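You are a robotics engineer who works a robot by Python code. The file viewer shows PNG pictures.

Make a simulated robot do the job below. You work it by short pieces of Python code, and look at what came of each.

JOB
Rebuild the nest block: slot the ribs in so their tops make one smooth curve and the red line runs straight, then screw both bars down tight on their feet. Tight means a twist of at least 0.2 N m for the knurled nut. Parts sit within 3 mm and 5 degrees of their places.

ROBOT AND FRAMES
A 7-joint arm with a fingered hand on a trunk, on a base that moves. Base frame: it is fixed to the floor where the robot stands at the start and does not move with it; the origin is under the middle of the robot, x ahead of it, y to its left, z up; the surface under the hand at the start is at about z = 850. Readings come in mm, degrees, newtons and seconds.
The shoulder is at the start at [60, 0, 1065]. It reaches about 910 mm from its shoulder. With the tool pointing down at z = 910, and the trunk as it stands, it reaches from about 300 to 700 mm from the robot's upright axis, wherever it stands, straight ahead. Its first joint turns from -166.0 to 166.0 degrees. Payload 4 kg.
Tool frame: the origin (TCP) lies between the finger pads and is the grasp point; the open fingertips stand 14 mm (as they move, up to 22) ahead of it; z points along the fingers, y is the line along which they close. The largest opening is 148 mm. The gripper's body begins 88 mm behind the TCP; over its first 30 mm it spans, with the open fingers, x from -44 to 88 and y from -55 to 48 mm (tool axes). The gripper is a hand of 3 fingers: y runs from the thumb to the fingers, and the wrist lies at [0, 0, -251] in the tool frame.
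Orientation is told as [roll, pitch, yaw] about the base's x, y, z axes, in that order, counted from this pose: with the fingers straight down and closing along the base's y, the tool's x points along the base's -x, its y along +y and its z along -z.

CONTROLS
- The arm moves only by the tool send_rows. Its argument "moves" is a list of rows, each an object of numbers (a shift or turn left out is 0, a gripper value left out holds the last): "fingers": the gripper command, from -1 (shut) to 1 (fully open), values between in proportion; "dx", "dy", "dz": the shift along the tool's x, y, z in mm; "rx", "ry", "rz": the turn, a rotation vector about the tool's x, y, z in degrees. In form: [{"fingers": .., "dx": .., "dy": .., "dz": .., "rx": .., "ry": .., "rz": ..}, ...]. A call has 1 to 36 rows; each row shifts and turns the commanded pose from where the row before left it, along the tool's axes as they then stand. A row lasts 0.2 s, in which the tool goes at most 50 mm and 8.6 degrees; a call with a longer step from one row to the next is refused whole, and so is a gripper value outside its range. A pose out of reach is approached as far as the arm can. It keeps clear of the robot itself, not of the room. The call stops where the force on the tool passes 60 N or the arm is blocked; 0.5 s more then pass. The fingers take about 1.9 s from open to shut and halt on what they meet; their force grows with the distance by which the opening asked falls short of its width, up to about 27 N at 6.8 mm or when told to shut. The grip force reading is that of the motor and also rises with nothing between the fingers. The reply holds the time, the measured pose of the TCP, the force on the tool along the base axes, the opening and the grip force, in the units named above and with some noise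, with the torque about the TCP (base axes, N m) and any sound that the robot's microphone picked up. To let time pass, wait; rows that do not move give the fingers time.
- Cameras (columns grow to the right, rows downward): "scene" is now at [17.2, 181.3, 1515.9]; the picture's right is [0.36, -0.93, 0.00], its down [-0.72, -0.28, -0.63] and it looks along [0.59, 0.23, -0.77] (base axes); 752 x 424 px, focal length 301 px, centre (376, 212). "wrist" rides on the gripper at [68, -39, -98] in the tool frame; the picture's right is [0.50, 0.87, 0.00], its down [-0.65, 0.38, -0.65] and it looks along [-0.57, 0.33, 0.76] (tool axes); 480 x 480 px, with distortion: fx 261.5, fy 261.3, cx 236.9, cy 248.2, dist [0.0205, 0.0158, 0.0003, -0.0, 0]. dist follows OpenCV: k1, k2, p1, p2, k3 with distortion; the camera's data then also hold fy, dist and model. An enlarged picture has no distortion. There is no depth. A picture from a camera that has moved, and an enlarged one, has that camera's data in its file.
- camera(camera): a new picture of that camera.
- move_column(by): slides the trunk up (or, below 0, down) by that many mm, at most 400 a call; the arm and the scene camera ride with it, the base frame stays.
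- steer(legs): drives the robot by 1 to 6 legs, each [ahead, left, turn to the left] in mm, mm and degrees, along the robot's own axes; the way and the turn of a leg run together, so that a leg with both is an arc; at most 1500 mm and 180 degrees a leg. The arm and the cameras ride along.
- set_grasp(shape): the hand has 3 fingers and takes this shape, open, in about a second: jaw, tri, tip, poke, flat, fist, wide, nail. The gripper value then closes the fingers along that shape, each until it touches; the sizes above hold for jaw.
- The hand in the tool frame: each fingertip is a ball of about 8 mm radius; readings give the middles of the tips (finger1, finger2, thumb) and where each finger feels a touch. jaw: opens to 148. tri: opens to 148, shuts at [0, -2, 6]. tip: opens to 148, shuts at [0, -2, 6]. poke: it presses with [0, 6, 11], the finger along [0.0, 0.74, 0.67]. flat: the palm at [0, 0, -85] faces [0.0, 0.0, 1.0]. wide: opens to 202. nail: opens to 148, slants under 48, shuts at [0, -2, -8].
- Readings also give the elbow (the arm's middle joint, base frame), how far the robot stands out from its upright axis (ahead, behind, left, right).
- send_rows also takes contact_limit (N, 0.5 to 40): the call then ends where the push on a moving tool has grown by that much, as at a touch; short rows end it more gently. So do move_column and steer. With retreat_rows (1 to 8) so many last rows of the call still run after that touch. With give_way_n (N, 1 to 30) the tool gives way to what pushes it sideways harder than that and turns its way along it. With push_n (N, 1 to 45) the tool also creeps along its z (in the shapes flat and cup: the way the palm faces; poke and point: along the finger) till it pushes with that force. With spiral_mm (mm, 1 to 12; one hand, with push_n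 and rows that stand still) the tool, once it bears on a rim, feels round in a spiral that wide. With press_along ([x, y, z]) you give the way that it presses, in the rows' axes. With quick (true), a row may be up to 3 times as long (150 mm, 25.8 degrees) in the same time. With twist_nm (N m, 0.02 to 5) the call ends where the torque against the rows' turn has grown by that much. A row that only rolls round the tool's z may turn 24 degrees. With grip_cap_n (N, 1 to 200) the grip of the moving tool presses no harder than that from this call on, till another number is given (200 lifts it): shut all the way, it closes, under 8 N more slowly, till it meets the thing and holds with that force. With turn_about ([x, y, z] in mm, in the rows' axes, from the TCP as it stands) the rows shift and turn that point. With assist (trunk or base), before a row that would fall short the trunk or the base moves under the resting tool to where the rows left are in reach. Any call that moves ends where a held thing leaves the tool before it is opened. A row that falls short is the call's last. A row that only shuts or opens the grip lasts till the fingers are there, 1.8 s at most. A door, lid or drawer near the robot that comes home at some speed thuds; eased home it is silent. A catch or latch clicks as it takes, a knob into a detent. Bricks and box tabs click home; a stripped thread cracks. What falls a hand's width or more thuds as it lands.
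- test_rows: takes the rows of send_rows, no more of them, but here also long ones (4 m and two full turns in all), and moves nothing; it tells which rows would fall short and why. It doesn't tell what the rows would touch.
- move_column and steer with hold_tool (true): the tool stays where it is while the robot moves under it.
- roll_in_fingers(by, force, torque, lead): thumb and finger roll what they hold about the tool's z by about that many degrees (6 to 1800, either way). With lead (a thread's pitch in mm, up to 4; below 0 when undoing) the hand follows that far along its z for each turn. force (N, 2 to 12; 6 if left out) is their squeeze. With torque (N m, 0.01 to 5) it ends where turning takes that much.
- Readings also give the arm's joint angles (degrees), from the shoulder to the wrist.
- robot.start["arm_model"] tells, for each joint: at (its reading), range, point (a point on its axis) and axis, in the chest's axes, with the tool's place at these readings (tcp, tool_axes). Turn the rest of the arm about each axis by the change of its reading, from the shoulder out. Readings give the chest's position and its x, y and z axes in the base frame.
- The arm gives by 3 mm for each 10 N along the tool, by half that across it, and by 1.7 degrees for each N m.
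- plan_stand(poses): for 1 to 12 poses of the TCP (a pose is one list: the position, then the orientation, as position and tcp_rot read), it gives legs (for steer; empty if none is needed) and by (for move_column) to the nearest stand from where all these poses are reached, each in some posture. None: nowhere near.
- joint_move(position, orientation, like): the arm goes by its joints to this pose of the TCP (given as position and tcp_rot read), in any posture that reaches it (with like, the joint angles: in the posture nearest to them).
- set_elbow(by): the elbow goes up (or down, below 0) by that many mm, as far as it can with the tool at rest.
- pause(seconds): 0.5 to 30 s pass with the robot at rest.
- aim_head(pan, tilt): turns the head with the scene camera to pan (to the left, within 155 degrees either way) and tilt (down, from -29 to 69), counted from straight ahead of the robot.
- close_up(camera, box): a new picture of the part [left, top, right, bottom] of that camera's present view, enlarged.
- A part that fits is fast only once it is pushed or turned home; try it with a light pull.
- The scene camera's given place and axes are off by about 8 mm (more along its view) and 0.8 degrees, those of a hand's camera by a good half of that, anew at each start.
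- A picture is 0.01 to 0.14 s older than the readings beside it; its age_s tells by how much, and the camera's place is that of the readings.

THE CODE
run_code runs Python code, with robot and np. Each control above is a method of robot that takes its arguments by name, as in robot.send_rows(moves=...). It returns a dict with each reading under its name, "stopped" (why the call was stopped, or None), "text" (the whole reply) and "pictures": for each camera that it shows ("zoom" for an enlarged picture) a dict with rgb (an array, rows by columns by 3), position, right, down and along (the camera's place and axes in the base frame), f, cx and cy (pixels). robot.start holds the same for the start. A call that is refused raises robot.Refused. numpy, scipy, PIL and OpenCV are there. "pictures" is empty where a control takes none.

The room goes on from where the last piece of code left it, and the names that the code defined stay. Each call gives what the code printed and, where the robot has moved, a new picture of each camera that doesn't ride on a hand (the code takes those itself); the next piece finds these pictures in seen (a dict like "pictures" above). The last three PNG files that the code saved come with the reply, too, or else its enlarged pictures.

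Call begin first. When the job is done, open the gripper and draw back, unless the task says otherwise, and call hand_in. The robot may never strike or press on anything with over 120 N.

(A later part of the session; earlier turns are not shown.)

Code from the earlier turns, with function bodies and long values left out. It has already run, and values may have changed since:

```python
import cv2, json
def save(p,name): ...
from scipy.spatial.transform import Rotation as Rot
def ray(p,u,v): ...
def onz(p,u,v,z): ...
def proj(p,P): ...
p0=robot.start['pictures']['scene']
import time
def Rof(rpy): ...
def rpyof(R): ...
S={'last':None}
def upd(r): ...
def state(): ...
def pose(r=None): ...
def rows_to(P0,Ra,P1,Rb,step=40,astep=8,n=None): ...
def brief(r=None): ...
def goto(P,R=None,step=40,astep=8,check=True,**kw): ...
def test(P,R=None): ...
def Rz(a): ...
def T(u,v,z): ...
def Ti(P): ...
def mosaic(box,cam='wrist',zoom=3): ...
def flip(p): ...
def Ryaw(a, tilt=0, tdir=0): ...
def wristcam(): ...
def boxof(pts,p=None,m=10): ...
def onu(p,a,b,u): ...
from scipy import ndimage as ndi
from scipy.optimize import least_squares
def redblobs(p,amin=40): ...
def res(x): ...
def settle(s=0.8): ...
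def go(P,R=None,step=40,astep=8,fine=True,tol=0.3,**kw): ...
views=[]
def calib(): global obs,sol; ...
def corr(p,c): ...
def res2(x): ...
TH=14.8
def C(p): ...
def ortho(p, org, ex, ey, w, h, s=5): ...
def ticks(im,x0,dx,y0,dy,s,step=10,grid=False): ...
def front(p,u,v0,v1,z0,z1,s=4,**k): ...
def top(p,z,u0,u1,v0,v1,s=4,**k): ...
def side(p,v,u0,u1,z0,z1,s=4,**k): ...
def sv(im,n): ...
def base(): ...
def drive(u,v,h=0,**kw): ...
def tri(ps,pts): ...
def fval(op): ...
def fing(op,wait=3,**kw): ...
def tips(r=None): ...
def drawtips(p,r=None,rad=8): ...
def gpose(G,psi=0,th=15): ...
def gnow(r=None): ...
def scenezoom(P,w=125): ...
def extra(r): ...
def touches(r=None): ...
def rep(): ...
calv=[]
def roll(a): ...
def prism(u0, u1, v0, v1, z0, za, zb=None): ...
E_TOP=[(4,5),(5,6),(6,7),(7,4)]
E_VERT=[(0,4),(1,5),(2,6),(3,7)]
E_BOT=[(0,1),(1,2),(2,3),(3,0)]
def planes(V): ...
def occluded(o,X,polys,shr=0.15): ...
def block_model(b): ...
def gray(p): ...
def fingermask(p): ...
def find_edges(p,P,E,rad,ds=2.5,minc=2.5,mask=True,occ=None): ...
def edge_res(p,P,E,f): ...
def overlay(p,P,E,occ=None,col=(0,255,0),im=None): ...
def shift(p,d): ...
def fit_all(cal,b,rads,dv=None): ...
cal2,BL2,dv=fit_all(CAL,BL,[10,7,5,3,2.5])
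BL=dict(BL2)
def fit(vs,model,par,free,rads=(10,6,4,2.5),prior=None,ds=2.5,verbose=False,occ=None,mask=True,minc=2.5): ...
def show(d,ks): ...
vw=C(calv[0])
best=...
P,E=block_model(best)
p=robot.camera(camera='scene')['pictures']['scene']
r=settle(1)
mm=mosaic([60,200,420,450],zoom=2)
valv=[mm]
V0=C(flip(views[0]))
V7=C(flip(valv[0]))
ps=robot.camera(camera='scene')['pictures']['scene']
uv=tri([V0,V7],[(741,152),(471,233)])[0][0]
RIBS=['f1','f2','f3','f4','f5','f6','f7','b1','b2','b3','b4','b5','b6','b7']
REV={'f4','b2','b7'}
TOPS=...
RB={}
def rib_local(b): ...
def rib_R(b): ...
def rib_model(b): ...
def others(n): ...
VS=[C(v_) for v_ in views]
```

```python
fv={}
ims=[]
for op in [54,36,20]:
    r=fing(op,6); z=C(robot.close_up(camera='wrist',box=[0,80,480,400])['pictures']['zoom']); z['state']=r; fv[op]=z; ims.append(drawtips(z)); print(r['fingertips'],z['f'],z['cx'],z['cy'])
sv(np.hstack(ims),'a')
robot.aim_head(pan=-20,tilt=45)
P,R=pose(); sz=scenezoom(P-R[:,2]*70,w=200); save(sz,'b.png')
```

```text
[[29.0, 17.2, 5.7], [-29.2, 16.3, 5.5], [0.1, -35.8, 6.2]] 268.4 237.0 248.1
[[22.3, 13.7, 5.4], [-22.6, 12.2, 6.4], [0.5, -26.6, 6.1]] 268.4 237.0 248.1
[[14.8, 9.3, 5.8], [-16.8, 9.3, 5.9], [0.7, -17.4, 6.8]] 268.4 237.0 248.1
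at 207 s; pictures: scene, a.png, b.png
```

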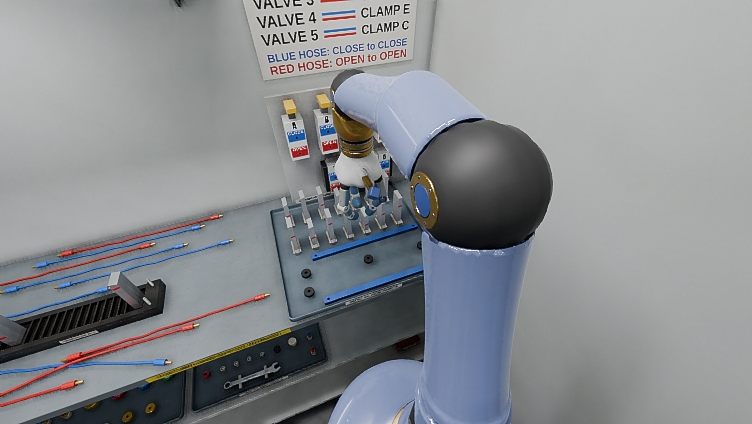

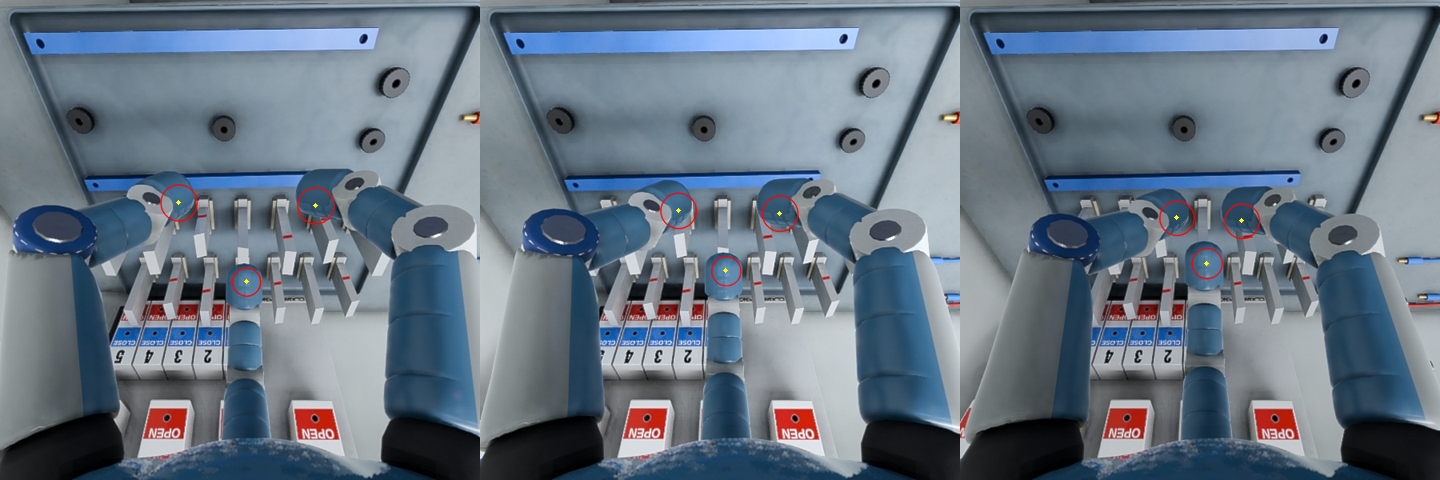

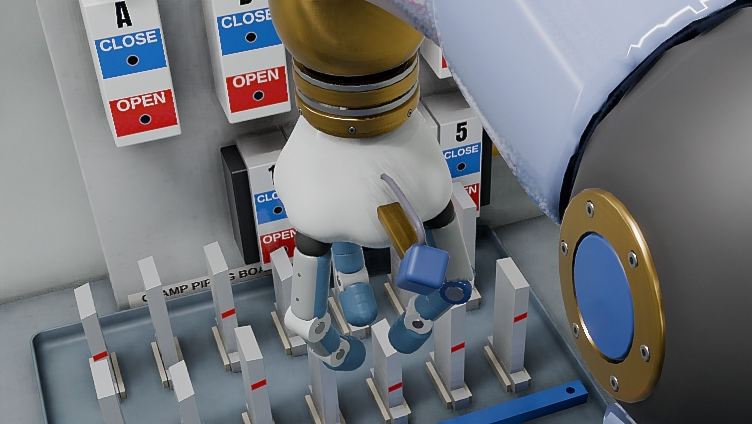

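```python
def toolray(p,a,b):
    P,R=pose(p['state']); o,d=ray(p,a,b); return R.T@(o-P),R.T@d
def onfinger(p,a,b,ang,off):
    o,d=toolray(p,a,b); e=np.array([np.cos(np.radians(ang)),np.sin(np.radians(ang)),0]); n=np.array([-e[1],e[0],0]); n*=np.sign(n@o)
    X=o+d*(off-n@o)/(n@d); return np.array([X@e,X[2]])
caps={54:[(426,228),(355,183),(57,228),(150,197)],36:[(404,229),(332,191),(80,229),(169,207)],20:[(383,236),(312,200),(106,234),(191,213)]}
for op,c in caps.items():
    for off in (9,11):
        print(op,off,[onfinger(fv[op],*q,ang,off).round(1) for q,ang in zip(c,(30,30,-90,-90))])
print(toolray(fv[20],240,240)[0])
# rectify finger1 on its plane
def fingerplane(p,ang,s=5):
    P,R=pose(p['state']); e=np.array([np.cos(np.radians(ang)),np.sin(np.radians(ang)),0])
    return ticks(ortho(p,Ti(P+R@(e*0+np.array([0,0,-100.]))),Ti(R@e),Ti(R[:,2]),90,125,s),0,1,-100,1,s)
sv(np.hstack([fingerplane(fv[20],30),fingerplane(fv[54],30),fingerplane(fv[36],-90)]),'a')
```

```text
54 9 [array([ 58.1, -38.3]), array([50. , -5.1]), array([ 63.7, -41.4]), array([ 46.9, -11.8])]
54 11 [array([ 57.4, -40.1]), array([49.6, -8. ]), array([ 63.1, -43.3]), array([ 46.8, -14.6])]
36 9 [array([ 53.6, -35.9]), array([41.7, -3.6]), array([ 59.2, -39. ]), array([ 39.6, -12.8])]
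36 11 [array([ 53.1, -37.8]), array([41.5, -6.6]), array([ 58.7, -40.9]), array([ 39.7, -15.6])]
20 9 [array([ 48.2, -35.5]), array([33.7, -3.4]), array([ 53.1, -37.1]), array([ 31.3, -10.4])]
20 11 [array([ 47.8, -37.4]), array([33.8, -6.3]), array([ 52.8, -39.2]), array([ 31.7, -13.3])]
[ 67.71 -43.66 -96.22]
at 207 s; pictures: a.png
```

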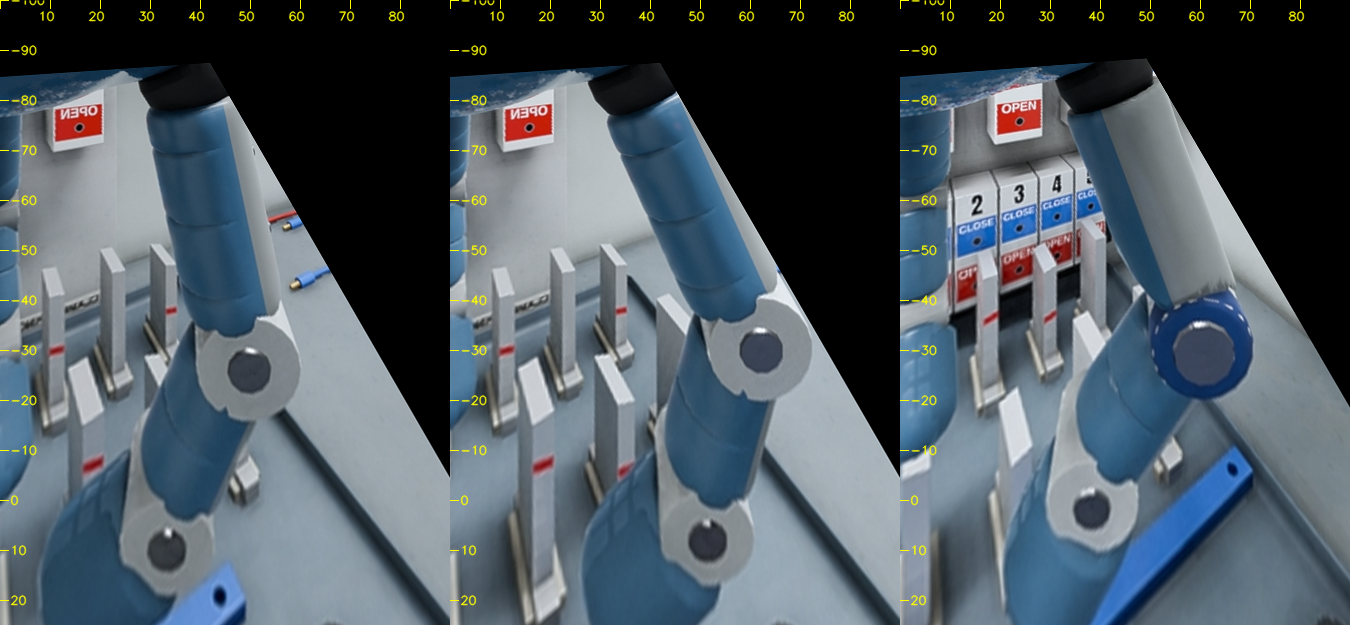

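```python
for n in RIBS:
    f=RB[n].pop('fit'); RB[n].update(u=f['u'],v=f['v'],hl=f['hl'],hr=f['hr'],ht=6.,hd=18.,fl=28.7,fh=12.)
FANG=[30,150,-90]
def hand_spheres(rs):
    out=[]
    for ang,r_ in zip(FANG,rs):
        e=np.array([np.cos(np.radians(ang)),np.sin(np.radians(ang)),0]); z=np.array([0,0,1.])
        J=[e*37-88*z,e*(min(r_+32,0.55*r_+41))-39*z,e*(r_+14)-8*z,e*(r_+3)+7*z]
        for k,(a,b) in enumerate(zip(J[:-1],J[1:])):
            for t in np.linspace(0,1,8): out.append((*(a+(b-a)*t),10.5 if k<2 else 10,FANG.index(ang)*10+k))
        out.append((*(e*28-106*z),24,40)); out.append((*J[1],12.5,FANG.index(ang)*10))
    out+=[(0,0,-130,46,41),(0,0,-170,46,42),(0,0,-210,52,42),(0,0,-251,60,42),(73,-44,-104,24,50),(55,-32,-118,14,50)]
    return np.array(out,float)
def boxdist(X,lo,hi):
    d=np.maximum(np.maximum(np.array(lo)-X,X-np.array(hi)),0); ins=np.minimum(np.maximum(np.array(lo)-X,X-np.array(hi)).max(1),0); return np.linalg.norm(d,axis=1)+ins
def obstacles(skip=()):
    ob={'valves':([743,-152,904],[800,42,1014]),'clamps':([748,-260,1038],[800,165,1250]),'panel':([790,-300,850],[850,220,1400]),'table':([380,-200,700],[850,1200,854])}
    for n,b in RB.items():
        if n in skip: continue
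        ob[n]=([b['u']-18,b['v']-6,b['z']],[b['u']+18,b['v']+6,b['z']+max(b['hl'],b['hr'])])
    P,_=block_model(BL)
    for k,nm in [(0,'endL'),(1,'endR'),(2,'blkL'),(3,'blkR')]: V=Ti(P[k]); ob[nm]=(V.min(0),V.max(0))
    return ob
def clear(P,R,rs,skip=(),n=4):
    sp=hand_spheres(rs); X=Ti(P+sp[:,:3]@R.T); out=[]
    for k,(lo,hi) in obstacles(skip).items():
        d=boxdist(X,lo,hi)-sp[:,3]; out.append((round(float(d.min()),1),k,int(sp[d.argmin(),4])))
    return sorted(out)[:n]
M=np.array([-12.3,-7.1,6.])
def ribtop(b): return np.array([b['u'],b['v'],b['z']])+rib_R(b)@np.array([0,0,(b['hl']+b['hr'])/2])
def hires(pts,zoom=4,m=8):
    p=C(wristcam()); mm=mosaic(boxof(pts,p,m),zoom=zoom); mm['state']=S['last']; gray(mm); fingermask(mm); return C(mm)
def ribpts(b): return list(np.concatenate(rib_model(b)[0]))
def fingerocc(r=None):
    return []
n='f3'; G=ribtop(RB[n])-[0,0,9]
print(clear(*gpose(G,0,15),[36]*3,skip=[n]), clear(*gpose(G,0,15),[12,27,27],skip=[n]))
fing(56,1)
r=go(*gpose(G+[0,0,35],0,15)); brief()
vw=hires(ribpts(RB[n]))
f=fit([vw],rib_model,RB[n],['u','v','z','psi'],rads=(16,10,6,3),occ=others(n),prior={'psi':3,'z':0.5}); show(RB[n],['u','v','z','psi']); show(f,['u','v','z','psi'])
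sv(overlay(vw,*rib_model(f))[::-1,::-1],'a')
```

```text
[(11.6, 'f2', 2), (30.6, 'f4', 11), (33.1, 'f1', 1), (33.6, 'b3', 11)] [(13.2, 'f2', 2), (30.3, 'f4', 11), (39.4, 'b3', 11), (53.1, 'f1', 1)]
t 212.4 pos [561.2, 269.1, 991.8] rot [7.6, 13.1, -44.3] F [-0.36, -0.32, -0.5] open 56.5 gf 0.1 stop None
{'u': 611.67, 'v': 103.86, 'z': 853.5, 'psi': 0.0}
{'u': 611.9, 'v': 104.53, 'z': 853.26, 'psi': 0.02, 'med': 0.32, 'n': 118, 'N': 141}
at 212 s; pictures: scene, a.png
```

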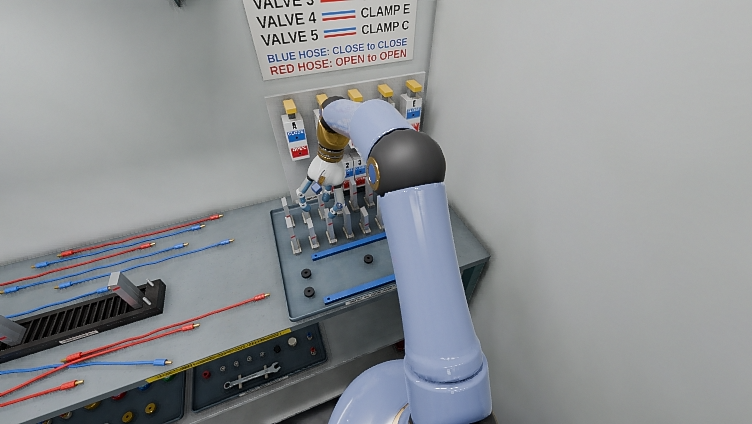

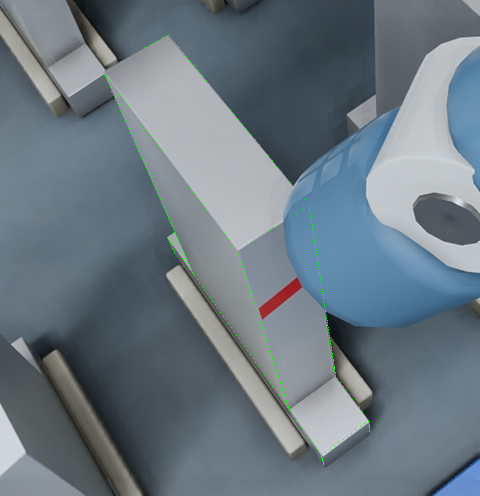

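```python
def keep(n,f): RB[n].update({k:f[k] for k in ['u','v','z','psi','rx','ry']})
keep(n,f); G=ribtop(RB[n])-[0,0,9]
r=goto(*gpose(G,0,15),step=8,contact_limit=3); r=go(*gpose(G,0,15)); brief(); print(gnow(),G)
vw=hires(ribpts(RB[n]))
f=fit([vw],rib_model,RB[n],['u','v','z','psi'],rads=(10,6,3),occ=others(n),prior={'psi':3,'z':0.5}); show(f,['u','v','z','psi'])
im1=overlay(vw,*rib_model(f))[::-1,::-1]
keep(n,f); G=ribtop(RB[n])-[0,0,9]; r=go(*gpose(G,0,15)); print(gnow(),G)
for op in [46,38,33]:
    r=fing(op,4); rep()
vw=hires(ribpts(RB[n]))
f=fit([vw],rib_model,RB[n],['u','v','z','psi','rx','ry'],rads=(16,10,6,3),occ=others(n),prior={'z':0.5}); show(f,['u','v','z','psi','rx','ry'])
def hcat(ims):
    H=max(i.shape[0] for i in ims); return np.hstack([np.pad(i,((0,H-i.shape[0]),(0,4),(0,0))) for i in ims])
sv(hcat([im1,overlay(vw,*rib_model(f))[::-1,::-1]]),'a')
```

```text
t 217.5 pos [561.7, 269.1, 958.7] rot [7.5, 13.0, -43.9] F [0.17, 0.23, -0.11] open 56.5 gf 0.1 stop None
[611.88 104.52 949.23] [611.9  104.53 948.04]
{'u': 612.43, 'v': 104.16, 'z': 852.67, 'psi': 0.15, 'med': 0.39, 'n': 110, 'N': 145}
[611.83 104.4  947.83] [612.43 104.16 947.45]
45.5 gf 0.0 F [-0.1  0.  -0.2] tips [[611.2, 147.3, 959.2], [638.6, 102.9, 947.1], [585.1, 104.2, 947.7]] touch [None, None, None]
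39.3 gf 3.4 F [-0.4  0.   0.1] tips [[611.4, 139.3, 959.5], [635.7, 103.8, 948.6], [589.4, 104.5, 948.5]] touch [None, [630.5, 104.8, 949.5], [594.3, 104.8, 947.3]]
34.5 gf 6.2 F [-0.  -0.3  0.3] tips [[612.2, 133.1, 959.7], [636.8, 106.3, 948.3], [589.6, 105.3, 949.1]] touch [None, [630.3, 106.3, 948.6], [594.0, 104.4, 948.1]]
{'u': 613.58, 'v': 105.08, 'z': 855.18, 'psi': 0.26, 'rx': -1.11, 'ry': -0.95, 'med': 0.76, 'n': 57, 'N': 100}
at 226 s; pictures: scene, a.png
```

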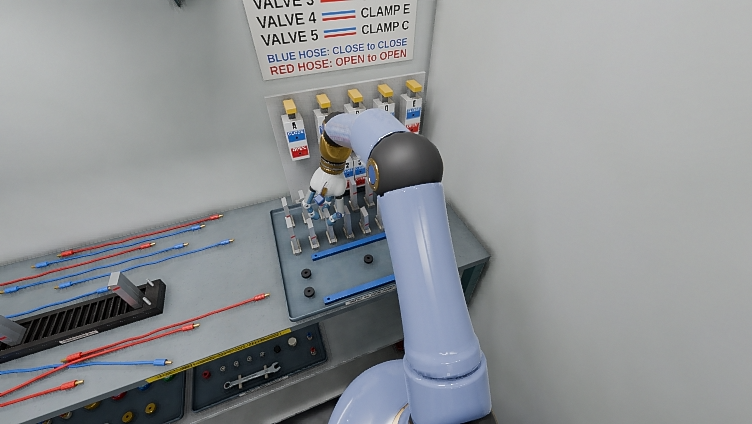

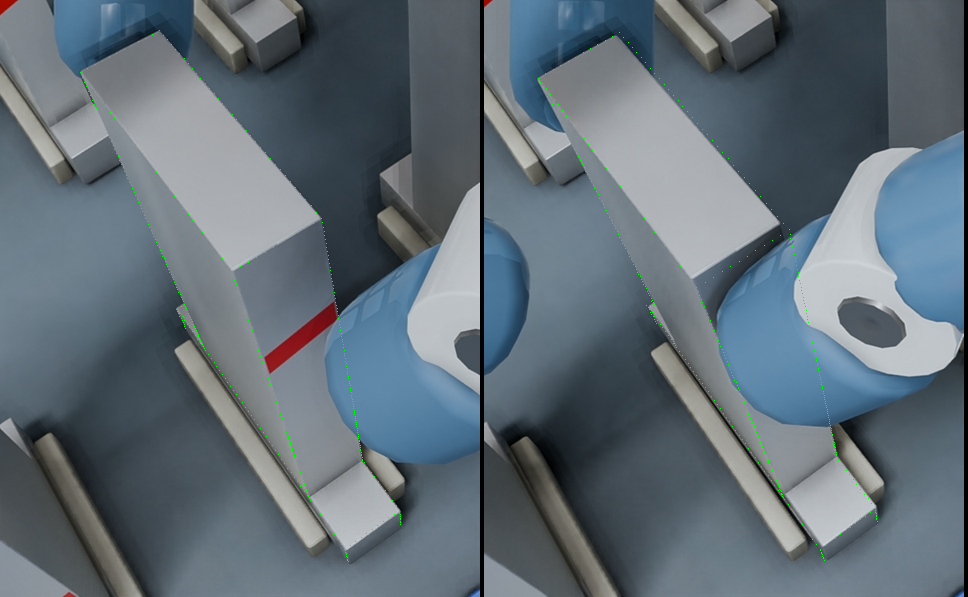

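```python
def hand_occ(r):
    P,R=pose(r); rs=[np.hypot(t[0],t[1]) for t in r['fingertips']]; sp=hand_spheres(rs); sp=sp[sp[:,4]<40]
    return P+sp[:,:3]@R.T, sp[:,3]+1.5
def sph_occluded(o,X,cs,rs):
    d=X-o; L=np.linalg.norm(d,axis=1); d=d/L[:,None]; c=cs-o; t=d@c.T; d2=(c**2).sum(1)[None]-t**2
    return ((d2<rs[None]**2)&(t<L[:,None]+2)&(t>0)).any(1)
def find_edges(p,P,E,rad,ds=2.5,minc=2.5,mask=True,occ=None):
    idx=[];ts=[]
    for k,(a,i,j) in enumerate(E):
        L=np.linalg.norm(P[a][j]-P[a][i]); n=max(5,int(L/ds)); m=min(0.25,1.2/L)
        t=np.linspace(m,1-m,n); idx+=[k]*n; ts+=list(t)
    idx=np.array(idx); ts=np.array(ts)
    A=np.array([P[a][i] for a,i,j in E]); Bv=np.array([P[a][j] for a,i,j in E])
    X=A[idx]+(Bv-A)[idx]*ts[:,None]
    o=np.array(p['position']); ok=((X-o)@p['along']>20)&~occluded(o,X,list(P)+list(occ or []))
    if mask and 'state' in p: ok&=~sph_occluded(o,X,*hand_occ(p['state']))
    q=proj(p,X); dq=proj(p,X+(Bv-A)[idx]*1e-3)-q; dq/=np.linalg.norm(dq,axis=1)[:,None]; nn=np.stack([-dq[:,1],dq[:,0]],1)
    g=gray(p); H,W=g.shape; ok&=(q[:,0]>rad+4)&(q[:,0]<W-rad-4)&(q[:,1]>rad+4)&(q[:,1]<H-rad-4)
    idx,ts,q,nn,dq=idx[ok],ts[ok],q[ok],nn[ok],dq[ok]
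    if len(idx)==0: return idx,ts,q,nn
    s=np.arange(-rad-1,rad+1.01,0.5); prof=0
    for l in (-3,-1.5,0,1.5,3):
        c=q[:,None,:]+nn[:,None,:]*s[None,:,None]+dq[:,None,:]*l-0.5
        prof=prof+ndi.map_coordinates(g,[c[...,1],c[...,0]],order=1,mode='nearest')/5
    gr=np.abs(prof[:,2:]-prof[:,:-2]); ss=s[1:-1]
    pk=(gr[:,1:-1]>=gr[:,2:])&(gr[:,1:-1]>gr[:,:-2])
    sc=np.where(pk,gr[:,1:-1]**0.8*np.exp(-0.5*(ss[1:-1]/(rad*0.8))**2),0); j=sc.argmax(1)+1; ar=np.arange(len(j))
    y0,y1,y2=gr[ar,j-1],gr[ar,j],gr[ar,j+1]; off=ss[j]+0.25*(y0-y2)/np.minimum(y0-2*y1+y2,-1e-6)
    k=(y1>minc)&(sc.max(1)>0)
    return idx[k],ts[k],(q+nn*off[:,None])[k],nn[k]
rng=np.random.default_rng(0)
def mfit(vs,model,par,free,sig,tries=8,rads=(14,8,5,3),**kw):
    best=None
    for i in range(tries):
        p=dict(par)
        if i: 
            for k,s_ in zip(free,sig): p[k]=par[k]+rng.normal()*s_
        try: f=fit(vs,model,p,free,rads=rads if i%2==0 else rads[1:],**kw)
        except Exception as e: continue
        if best is None or f['n']>best['n']: best=f
    return best
K6=['u','v','z','psi','rx','ry']
f=mfit([vw],rib_model,RB[n],K6,[.7,.7,.5,.5,.5,.5],occ=others(n),prior={'z':0.3}); show(f,K6); im1=overlay(vw,*rib_model(f))[::-1,::-1]
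keep(n,f)
def carry(b,r0,r1):
    # rib pose after the tool moved from reading r0 to r1
    P0,Ra=pose(r0); P1,Rb=pose(r1); D=Rz(-TH)@Rb@Ra.T@Rz(TH)
    x=Ti(P1)+D@(np.array([b['u'],b['v'],b['z']])-Ti(P0)); Rn=D@rib_R(b)
    zx=Rn[:,2]; ry=np.degrees(np.arctan2(zx[0],zx[2])); rx=np.degrees(-np.arcsin(zx[1]))
    Q=Rot.from_euler('xy',[rx,ry],degrees=True).as_matrix().T@Rn; psi=np.degrees(np.arctan2(Q[1,0],Q[0,0]))
    if psi<-90: psi+=360
    return {**b,'u':x[0],'v':x[1],'z':x[2],'rx':rx,'ry':ry,'psi':psi}
r0=S['last']; P,R=pose()
r=goto(P+[0,0,5],R,step=2.5); r=settle(1); rep()
vw=hires(ribpts(RB[n])); pr=carry(RB[n],r0,r); show(pr,K6)
f=mfit([vw],rib_model,pr,K6,[.7,.7,.5,.5,.5,.5],occ=others(n),prior={'z':0.3}); show(f,K6)
sv(hcat([im1,overlay(vw,*rib_model(f))[::-1,::-1]]),'a')
```

```text
{'u': 613.86, 'v': 104.62, 'z': 852.79, 'psi': 0.53, 'rx': -1.23, 'ry': 0.12, 'med': 0.37, 'n': 98, 'N': 134}
35.0 gf 9.8 F [ 0.1 -0.4 -1.4] tips [[613.8, 128.3, 963.7], [637.3, 106.2, 951.4], [591.0, 105.6, 952.8]] touch [None, [631.7, 106.9, 952.7], [596.3, 104.9, 951.8]]
{'u': np.float64(615.3), 'v': np.float64(104.97), 'z': np.float64(856.49), 'psi': np.float64(0.53), 'rx': np.float64(-1.23), 'ry': np.float64(0.12)}
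{'u': 610.31, 'v': 105.69, 'z': 855.96, 'psi': -0.55, 'rx': -0.96, 'ry': 2.31, 'med': 0.32, 'n': 100, 'N': 117}
at 228 s; pictures: scene, a.png
```

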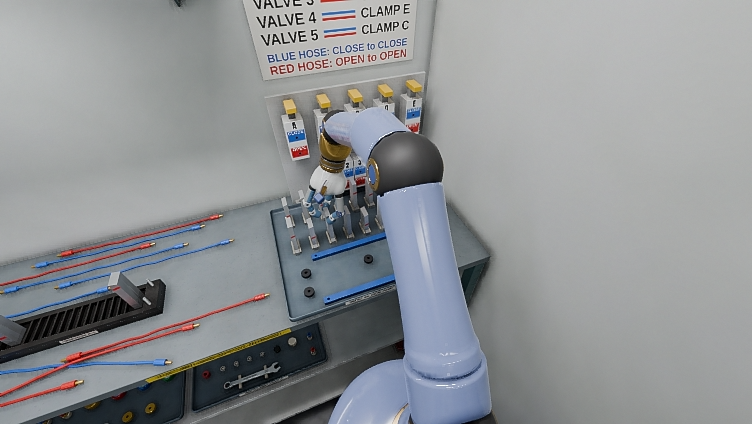

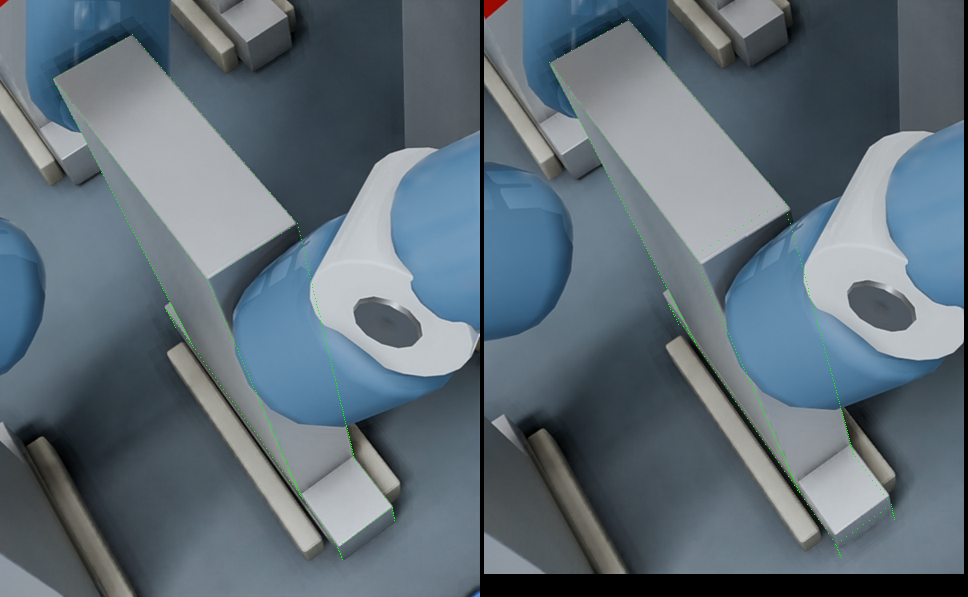

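```python
import inspect
def hand_occ(r):
    P,R=pose(r); rs=[np.hypot(t[0],t[1]) for t in r['fingertips']]; sp=hand_spheres(rs); sp=sp[sp[:,4]<40]
    return P+sp[:,:3]@R.T, sp[:,3]+0.3
def fit(vs,model,par,free,rads=(10,6,4,2.5),prior=None,ds=2.5,verbose=False,occ=None,mask=True,minc=2.5,p0=None):
    x=np.array([par[k] for k in free],float); x0=np.array([(p0 or par)[k] for k in free],float); pw=np.array([(prior or {}).get(k,0.05) for k in free])
    def un(x): return model({**par,**dict(zip(free,x))})
    for rad in rads:
        P,E=un(x); F=[find_edges(v,P,E,rad,ds=ds,occ=occ,mask=mask,minc=minc) for v in vs]
        w=np.concatenate([np.sqrt(10/np.maximum(np.bincount(f[0],minlength=len(E))[f[0]],4)) for f in F])
        def rs(x):
            P,E=un(x); return np.concatenate([edge_res(v,P,E,f) for v,f in zip(vs,F)])
        def rob(x):
            e=rs(x); c=max(0.7,rad/3); e=np.sign(e)*c*np.sqrt(np.log1p((e/c)**2)); return np.r_[e*w,(x-x0)*pw]
        x=least_squares(rob,x,max_nfev=8).x
    e=rs(x); out={**par,**dict(zip(free,map(float,x)))}; out['med']=float(np.median(abs(e))) if len(e) else 9; out['n']=int((abs(e)<1).sum()); out['N']=len(e)
    ids=np.concatenate([f[0]+1000*i for i,f in enumerate(F)]); out['sc']=float(np.sqrt(np.bincount(ids,weights=np.exp(-0.5*(e/1.0)**2))).sum()) if len(e) else 0
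    return out
def mfit(vs,model,par,free,sig,tries=10,rads=(16,9,5,3),**kw):
    best=None
    for i in range(tries):
        p=dict(par)
        if i>1: 
            src=best if (i%3==0 and best) else par
            for k,s_ in zip(free,sig): p[k]=src[k]+rng.normal()*s_
        try: f=fit(vs,model,p,free,rads=rads if i%2==0 else rads[1:],p0=par,**kw)
        except Exception as e: continue
        if best is None or f['sc']>best['sc']: best=f
    return best
def show(d,ks): print({k:round(float(d[k]),2) for k in list(ks)+['med','n','N','sc'] if k in d})
t0=time.time()
f=mfit([vw],rib_model,pr,K6,[1,1,.7,.5,.7,.7],occ=others(n),prior={'z':0.3},ds=1.5); show(f,K6); print(time.time()-t0); im1=overlay(vw,*rib_model(f))[::-1,::-1]
keep(n,f)
r0=S['last']; P,R=pose()
r=goto(P+[0,0,20],R,step=5); r=settle(2); rep()
vw=hires(ribpts(carry(RB[n],r0,r))); pr=carry(RB[n],r0,r); show(pr,K6)
f=mfit([vw],rib_model,pr,K6,[1,1,.7,.5,.7,.7],occ=others(n),prior={'z':0.3},ds=1.5); show(f,K6)
sv(hcat([im1,overlay(vw,*rib_model(f))[::-1,::-1]]),'a')
```

```text
{'u': 611.96, 'v': 105.26, 'z': 857.35, 'psi': -0.21, 'rx': -1.33, 'ry': 0.41, 'med': 0.46, 'n': 159.0, 'N': 229.0, 'sc': 41.59}
1.3493688106536865
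35.0 gf 8.0 F [-0.1 -0.1 -1.3] tips [[614.3, 130.0, 983.3], [639.0, 107.1, 971.9], [592.3, 105.7, 971.6]] touch [None, [633.7, 106.1, 972.2], [597.1, 104.4, 971.6]]
{'u': 613.08, 'v': 104.73, 'z': 877.07, 'psi': -0.31, 'rx': -1.42, 'ry': 0.36}
{'u': 614.86, 'v': 105.25, 'z': 877.4, 'psi': 0.52, 'rx': -1.3, 'ry': -0.35, 'med': 0.45, 'n': 184.0, 'N': 242.0, 'sc': 43.95}
at 231 s; pictures: scene, a.png
```

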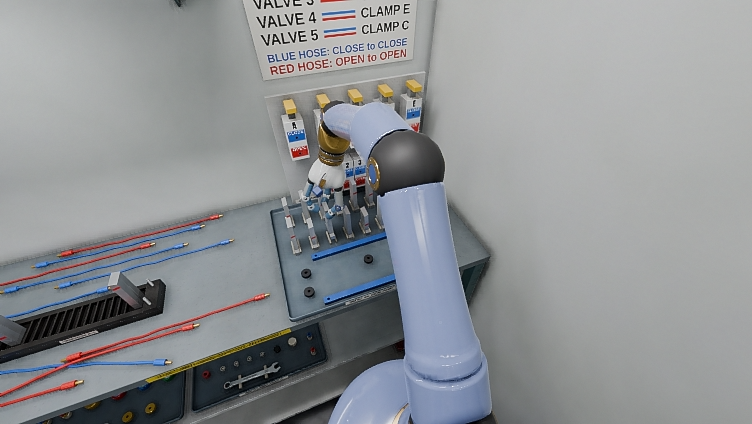

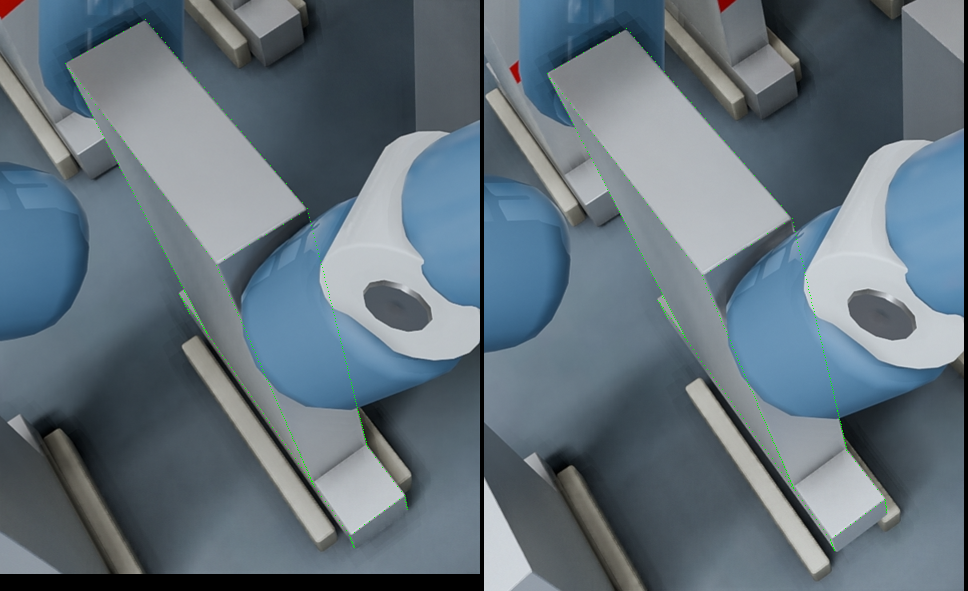

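```python
keep(n,f); rheld=S['last']
def crop(p,Pw,half=60,s=4,im=None):
    q=proj(p,Pw); im=p['rgb'] if im is None else im
    M_=np.array([[s,0,-(q[0]-0.5-half)*s],[0,s,-(q[1]-0.5-half)*s]]); return cv2.warpAffine(im,M_,(2*half*s,2*half*s),flags=cv2.INTER_CUBIC)
def ribpt(b,x): return T(*(np.array([b['u'],b['v'],b['z']])+rib_R(b)@np.array(x,float)))
v6=hires([ribpt(f,[-25,0,6])],zoom=6)
ims=[crop(v6,ribpt(f,[-25,0,6]),half=120,s=2,im=overlay(v6,*rib_model(f)))[::-1,::-1]]
for i,k in [(2,'f5'),(2,'f1')]:
    b=RB[k]; ims.append(crop(VS[i],ribpt(b,[-25,0,6]),half=48,s=5)[::-1,::-1])
sv(hcat(ims),'a')
vh=hires([T(u,v,855) for u in (580,645) for v in (90,118)],zoom=5)
sv(hcat([top(vh,860,570,650,125,85,s=8),top(vh,853.5,570,650,125,85,s=8),front(VS[2],587,20,-20,845,875,s=12,step=5),side(VS[2],RB['f1']['v']-11,575,645,845,875,s=8,step=5)]),'b')
```

```text
at 231 s; pictures: a.png, b.png
```

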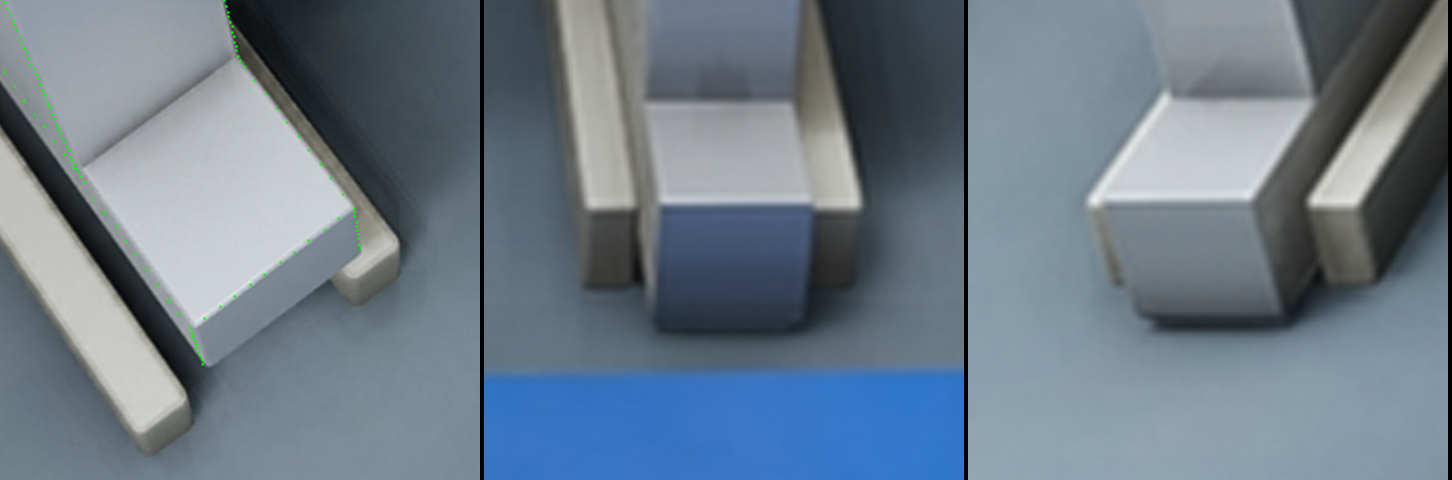

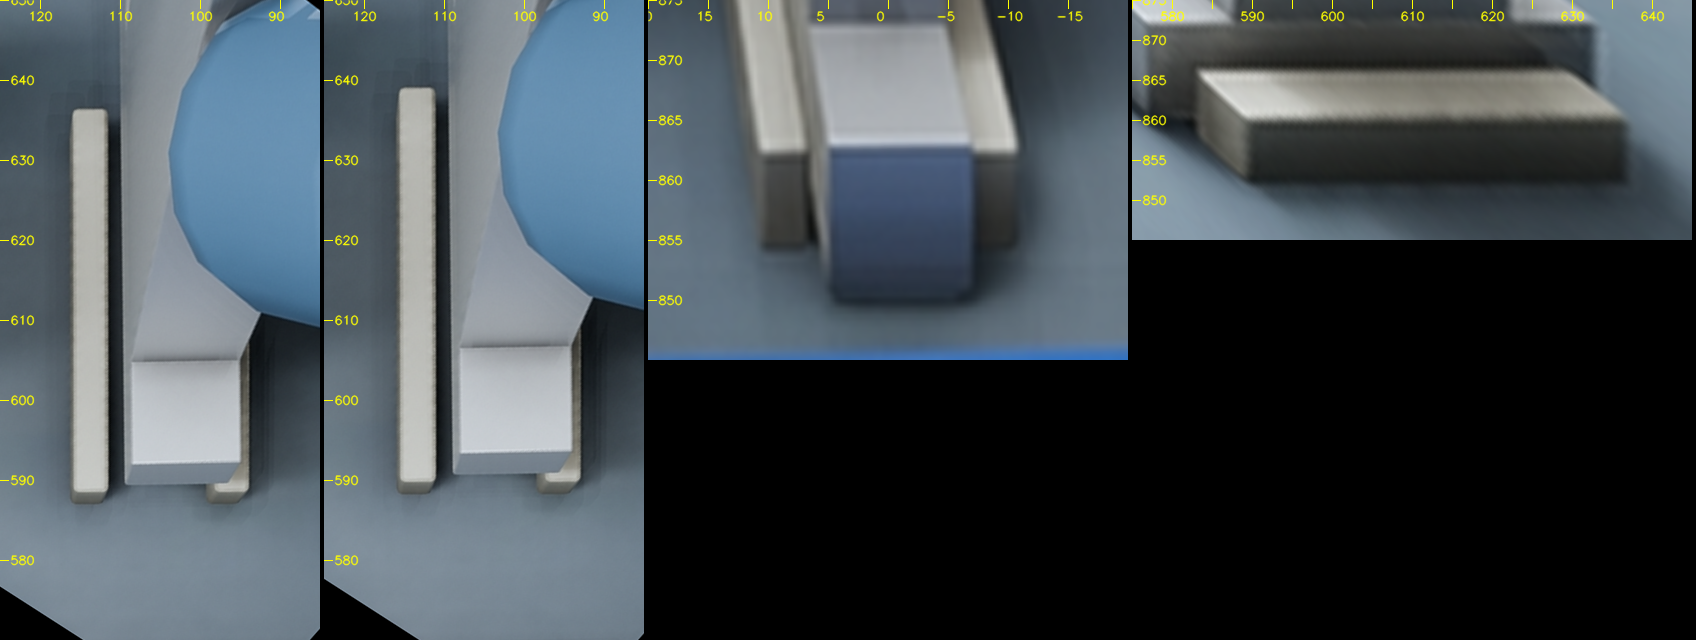

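```python
for k in RB: RB[k].update(fl=29.,ch=1.)
def rib_model(b):
    Rb=rib_R(b); P=[(V@Rb.T+np.array([b['u'],b['v'],b['z']]))@Rz(TH).T for V in rib_local(b)]
    return P,[(0,i,j) for i,j in E_TOP+E_VERT]+[(0,1,2),(0,3,0)]+[(1,5,6),(1,7,4)]+[(1,i,j) for i,j in E_VERT]+[(1,4,5),(1,6,7)]+[(1,i,j) for i,j in E_BOT]
f=mfit([vw],rib_model,RB[n],K6,[1,1,.7,.5,.7,.7],occ=others(n),prior={'z':0.3},ds=1.5); show(f,K6); keep(n,f)
H=dict(n=n,b=dict(RB[n]),r=rheld)
def held():
    b=carry(H['b'],H['r'],S['last']); RB[H['n']].update({k:b[k] for k in K6}); return b
def tool_for(u,v,z,psi=0,rx=0,ry=0):
    b=held(); P,R=pose(); Rd=rib_R(dict(psi=psi,rx=rx,ry=ry)); D=Rz(TH)@Rd@rib_R(b).T@Rz(-TH)
    return T(u,v,z)+D@(P-T(b['u'],b['v'],b['z'])), D@R
def smooth_to(P1,R1,vmax=20,amax=4,**kw):
    P0,Ra=pose(); rv=Rot.from_matrix(Ra.T@R1).as_rotvec(); L=np.linalg.norm(P1-P0); A=np.degrees(np.linalg.norm(rv))
    n_=int(max(3,np.ceil(max(L/vmax,A/amax)*1.57))); s=(1-np.cos(np.linspace(0,np.pi,n_+1)))/2; rows=[]; R=Ra.copy()
    for ds_ in np.diff(s):
        d=R.T@((P1-P0)*ds_); a=np.degrees(rv*ds_); rows.append(dict(dx=float(d[0]),dy=float(d[1]),dz=float(d[2]),rx=float(a[0]),ry=float(a[1]),rz=float(a[2]))); R=R@Rot.from_rotvec(rv*ds_).as_matrix()
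    for i in range(0,len(rows),36):
        r=upd(robot.send_rows(moves=rows[i:i+36],**kw))
        if r['stopped']: print('STOPPED',r['stopped']); raise RuntimeError('stopped')
    return settle(0.6)
smooth_to(*tool_for(612,104.5,900)); smooth_to(*tool_for(480,104.5,905)); rep()
def look_held(occ=None,zoom=4,extra_pts=()):
    pr=held(); vw=hires(ribpts(pr)+list(extra_pts),zoom=zoom)
    f=mfit([vw],rib_model,pr,K6,[1,1,.7,.5,.7,.7],occ=others(H['n']) if occ is None else occ,prior={'z':0.3},ds=1.5)
    print('pred',np.array([pr[k] for k in K6]),'fit',np.array([f[k] for k in K6]),'sc %.0f n %d/%d'%(f['sc'],f['n'],f['N']))
    H.update(b=f,r=S['last']); held(); return vw,f
vw,f=look_held(); im1=overlay(vw,*rib_model(f))[::-1,::-1]
r=drive(0,680); settle(1); print(base()); rep()
vw,f=look_held(); sv(hcat([im1,overlay(vw,*rib_model(f))[::-1,::-1]]),'a')
robot.aim_head(pan=-10,tilt=50)
```

```text
{'u': 615.17, 'v': 105.2, 'z': 877.19, 'psi': 0.54, 'rx': -1.31, 'ry': -0.46, 'med': 0.35, 'n': 239.0, 'N': 288.0, 'sc': 56.03}
35.0 gf 5.0 F [ 0.1 -0.1 -0.8] tips [[481.9, 128.3, 1013.0], [505.6, 101.0, 1000.5], [458.0, 101.4, 1001.3]] touch [None, [500.0, 100.7, 1000.1], [464.1, 101.5, 1000.6]]
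pred [481.39 104.67 905.72  -0.49   0.31  -0.05] fit [480.42 101.26 902.65  -1.85  -0.84   0.4 ] sc 56 n 227/291
(array([ -5.99, 677.3 ]), -0.6000000000000014)
34.7 gf 4.9 F [ 0.  -0.1 -1.4] tips [[477.6, 739.8, 1009.7], [501.0, 712.3, 999.3], [454.2, 712.6, 997.7]] touch [None, [495.0, 712.9, 997.9], [460.1, 712.4, 998.1]]
pred [476.21 711.5  900.79  -1.5   -1.03   0.51] fit [476.35 711.83 903.8   -0.41  -0.54  -0.08] sc 54 n 214/268
at 243 s; pictures: scene, a.png
```

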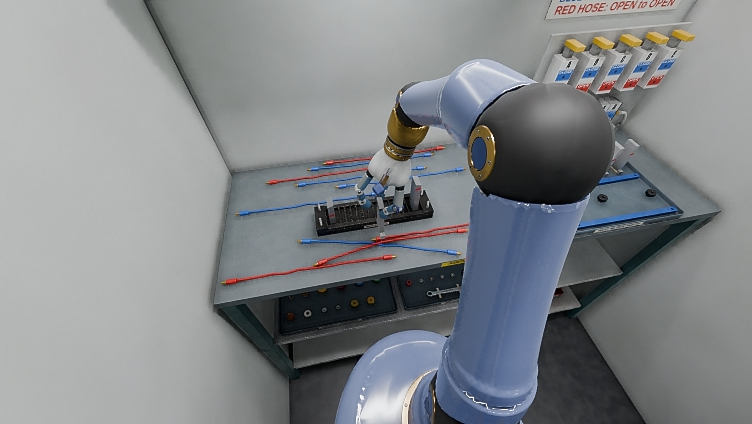

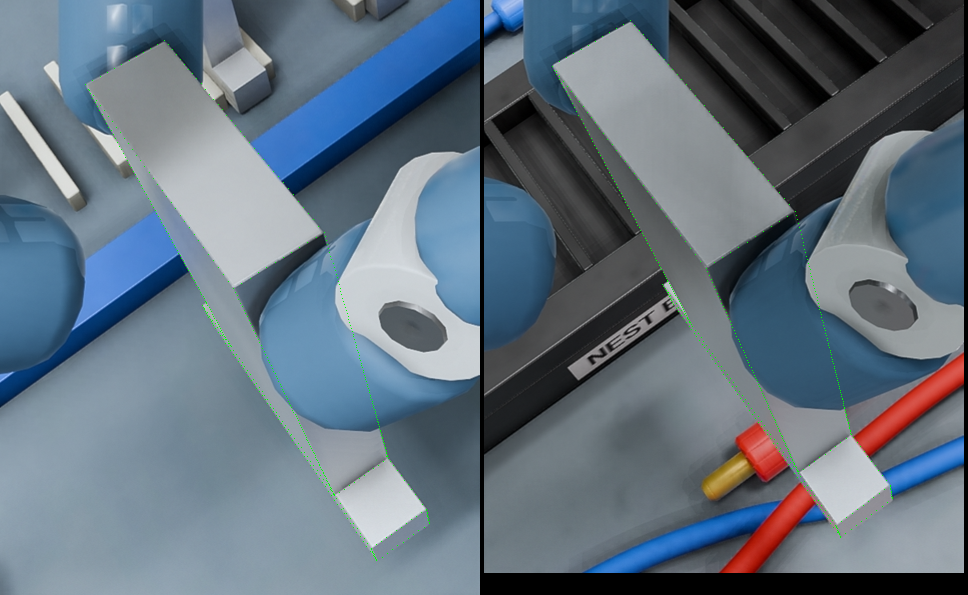

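```python
def still(maxn=6,tol=0.15):
    a=np.array(S['last']['position'])
    for i in range(maxn):
        r=settle(0.5); b=np.array(r['position'])
        if np.linalg.norm(a-b)<tol: break
        a=b
    return r
def slotpos(k,b=None):
    b=b or BL; d=Rz(b['psi'])@np.array([0,(7.5-k)*16.0,0]); return np.array([b['u']+d[0],b['v']+d[1],b['zf']+b['dz']])
KB=['u','v','dz','psi']
def look_slot(k,tries=8,zoom=4):
    still(); pr=held(); s_=slotpos(k)
    ex=[T(s_[0]+du,s_[1]+dv_,875) for du in (-44,44) for dv_ in (-20,45)]
    vw=hires(ribpts(pr)+ex,zoom=zoom)
    oc=others(H['n'])
    f=mfit([vw],rib_model,pr,K6,[1,1,.7,.5,.7,.7],occ=oc+block_model(BL)[0][:6],prior={'z':0.3},ds=1.5,tries=tries)
    g=mfit([vw],block_model,BL,KB,[1,1,.5,.2],occ=oc+rib_model(f)[0],prior={'dz':1.0,'psi':5},ds=3,tries=tries,rads=(10,6,4,2.5))
    BL.update({k_:g[k_] for k_ in KB}); H.update(b=f,r=S['last']); held()
    s_=slotpos(k); e=np.array([f['u'],f['v'],f['z']])-s_; ps=f['psi']-BL['psi']
    print('blk',np.array([g[k_] for k_ in KB]),'n %d/%d'%(g['n'],g['N']),'| rib-slot',e,'ang',np.array([ps,f['rx'],f['ry']]),'jump',np.array([f[k_]-pr[k_] for k_ in K6]),'sc %.0f n %d/%d'%(f['sc'],f['n'],f['N']),'gf',S['last']['gripper_force'])
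    im=overlay(vw,*block_model(BL),occ=oc+rib_model(f)[0],col=(255,0,255)); im=overlay(vw,*rib_model(f),im=im,occ=oc+block_model(BL)[0][:6])
    S['im']=im[::-1,::-1]; S['vw']=vw; return e,np.array([ps,f['rx'],f['ry']])
def over(k,h,**kw):
    s_=slotpos(k); return smooth_to(*tool_for(s_[0],s_[1],s_[2]+h,psi=BL['psi']),**kw)
k=6
over(k,30); look_slot(k); im1=S['im']
over(k,14); look_slot(k)
over(k,12); look_slot(k)
sv(hcat([im1,S['im']]),'a')
```

```text
blk [570.12 711.39   0.26   0.91] n 244/350 | rib-slot [-0.42 -2.12 29.75] ang [-0.04 -0.32  0.17] jump [-0.31 -1.06  0.91  0.05 -0.1   0.4 ] sc 56 n 221/281 gf 9.0
blk [570.3  712.78   0.65   0.84] n 270/369 | rib-slot [-0.94 -0.32 14.09] ang [-0.44 -0.07  0.33] jump [ 0.66  0.52 -2.24 -0.53 -0.35  0.36] sc 56 n 222/289 gf 7.2
blk [570.34 712.89   0.21   0.92] n 256/367 | rib-slot [ 0.02 -0.72 10.89] ang [-0.72 -0.59 -0.11] jump [-0.69 -0.81 -0.95 -0.6  -0.52 -0.44] sc 55 n 210/281 gf 4.8
at 250 s; pictures: scene, a.png
```

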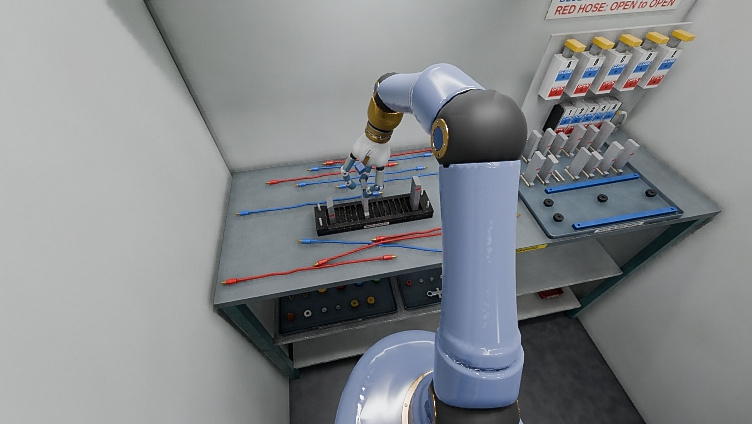

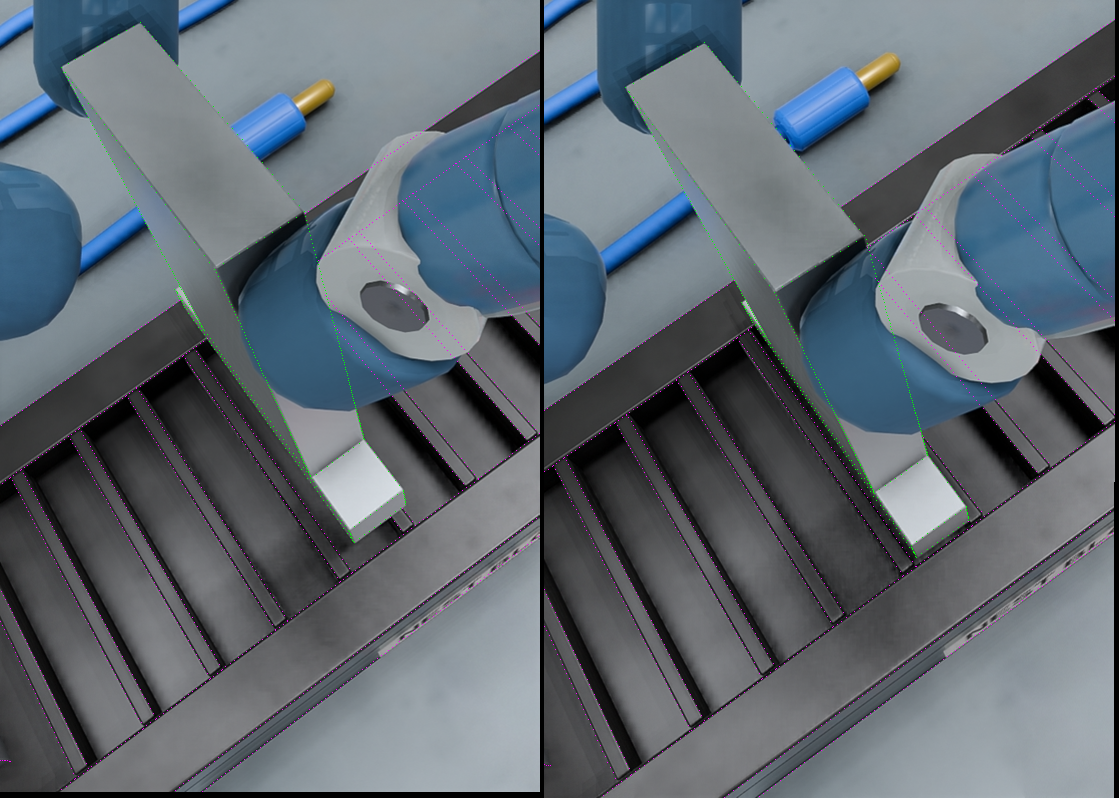

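```python
over(k,11.5); e,a=look_slot(k)
def lower(dz,lim=1.5,step=1.5):
    P,R=pose(); n_=int(np.ceil(dz/step)); d=R.T@np.array([0,0,-dz/n_])
    r=upd(robot.send_rows(moves=[dict(dx=float(d[0]),dy=float(d[1]),dz=float(d[2]))]*n_,contact_limit=lim))
    st=r['stopped']; r=settle(0.6); print('lowered',round(P[2]-r['position'][2],1),'stop',st,'F',Ti(r['mean force'])); return st
if abs(e[0])<1.0 and abs(e[1])<1.0:
    lower(7); e,a=look_slot(k)
sv(S['im'],'a')
```

```text
blk [569.52 712.48  -0.15   0.95] n 281/348 | rib-slot [ 0.94  1.24 11.77] ang [ 1.23  0.02 -0.21] jump [ 1.06  1.23  0.89  1.4   0.22 -0.23] sc 57 n 223/287 gf 4.8
at 252 s; pictures: scene, a.png
```

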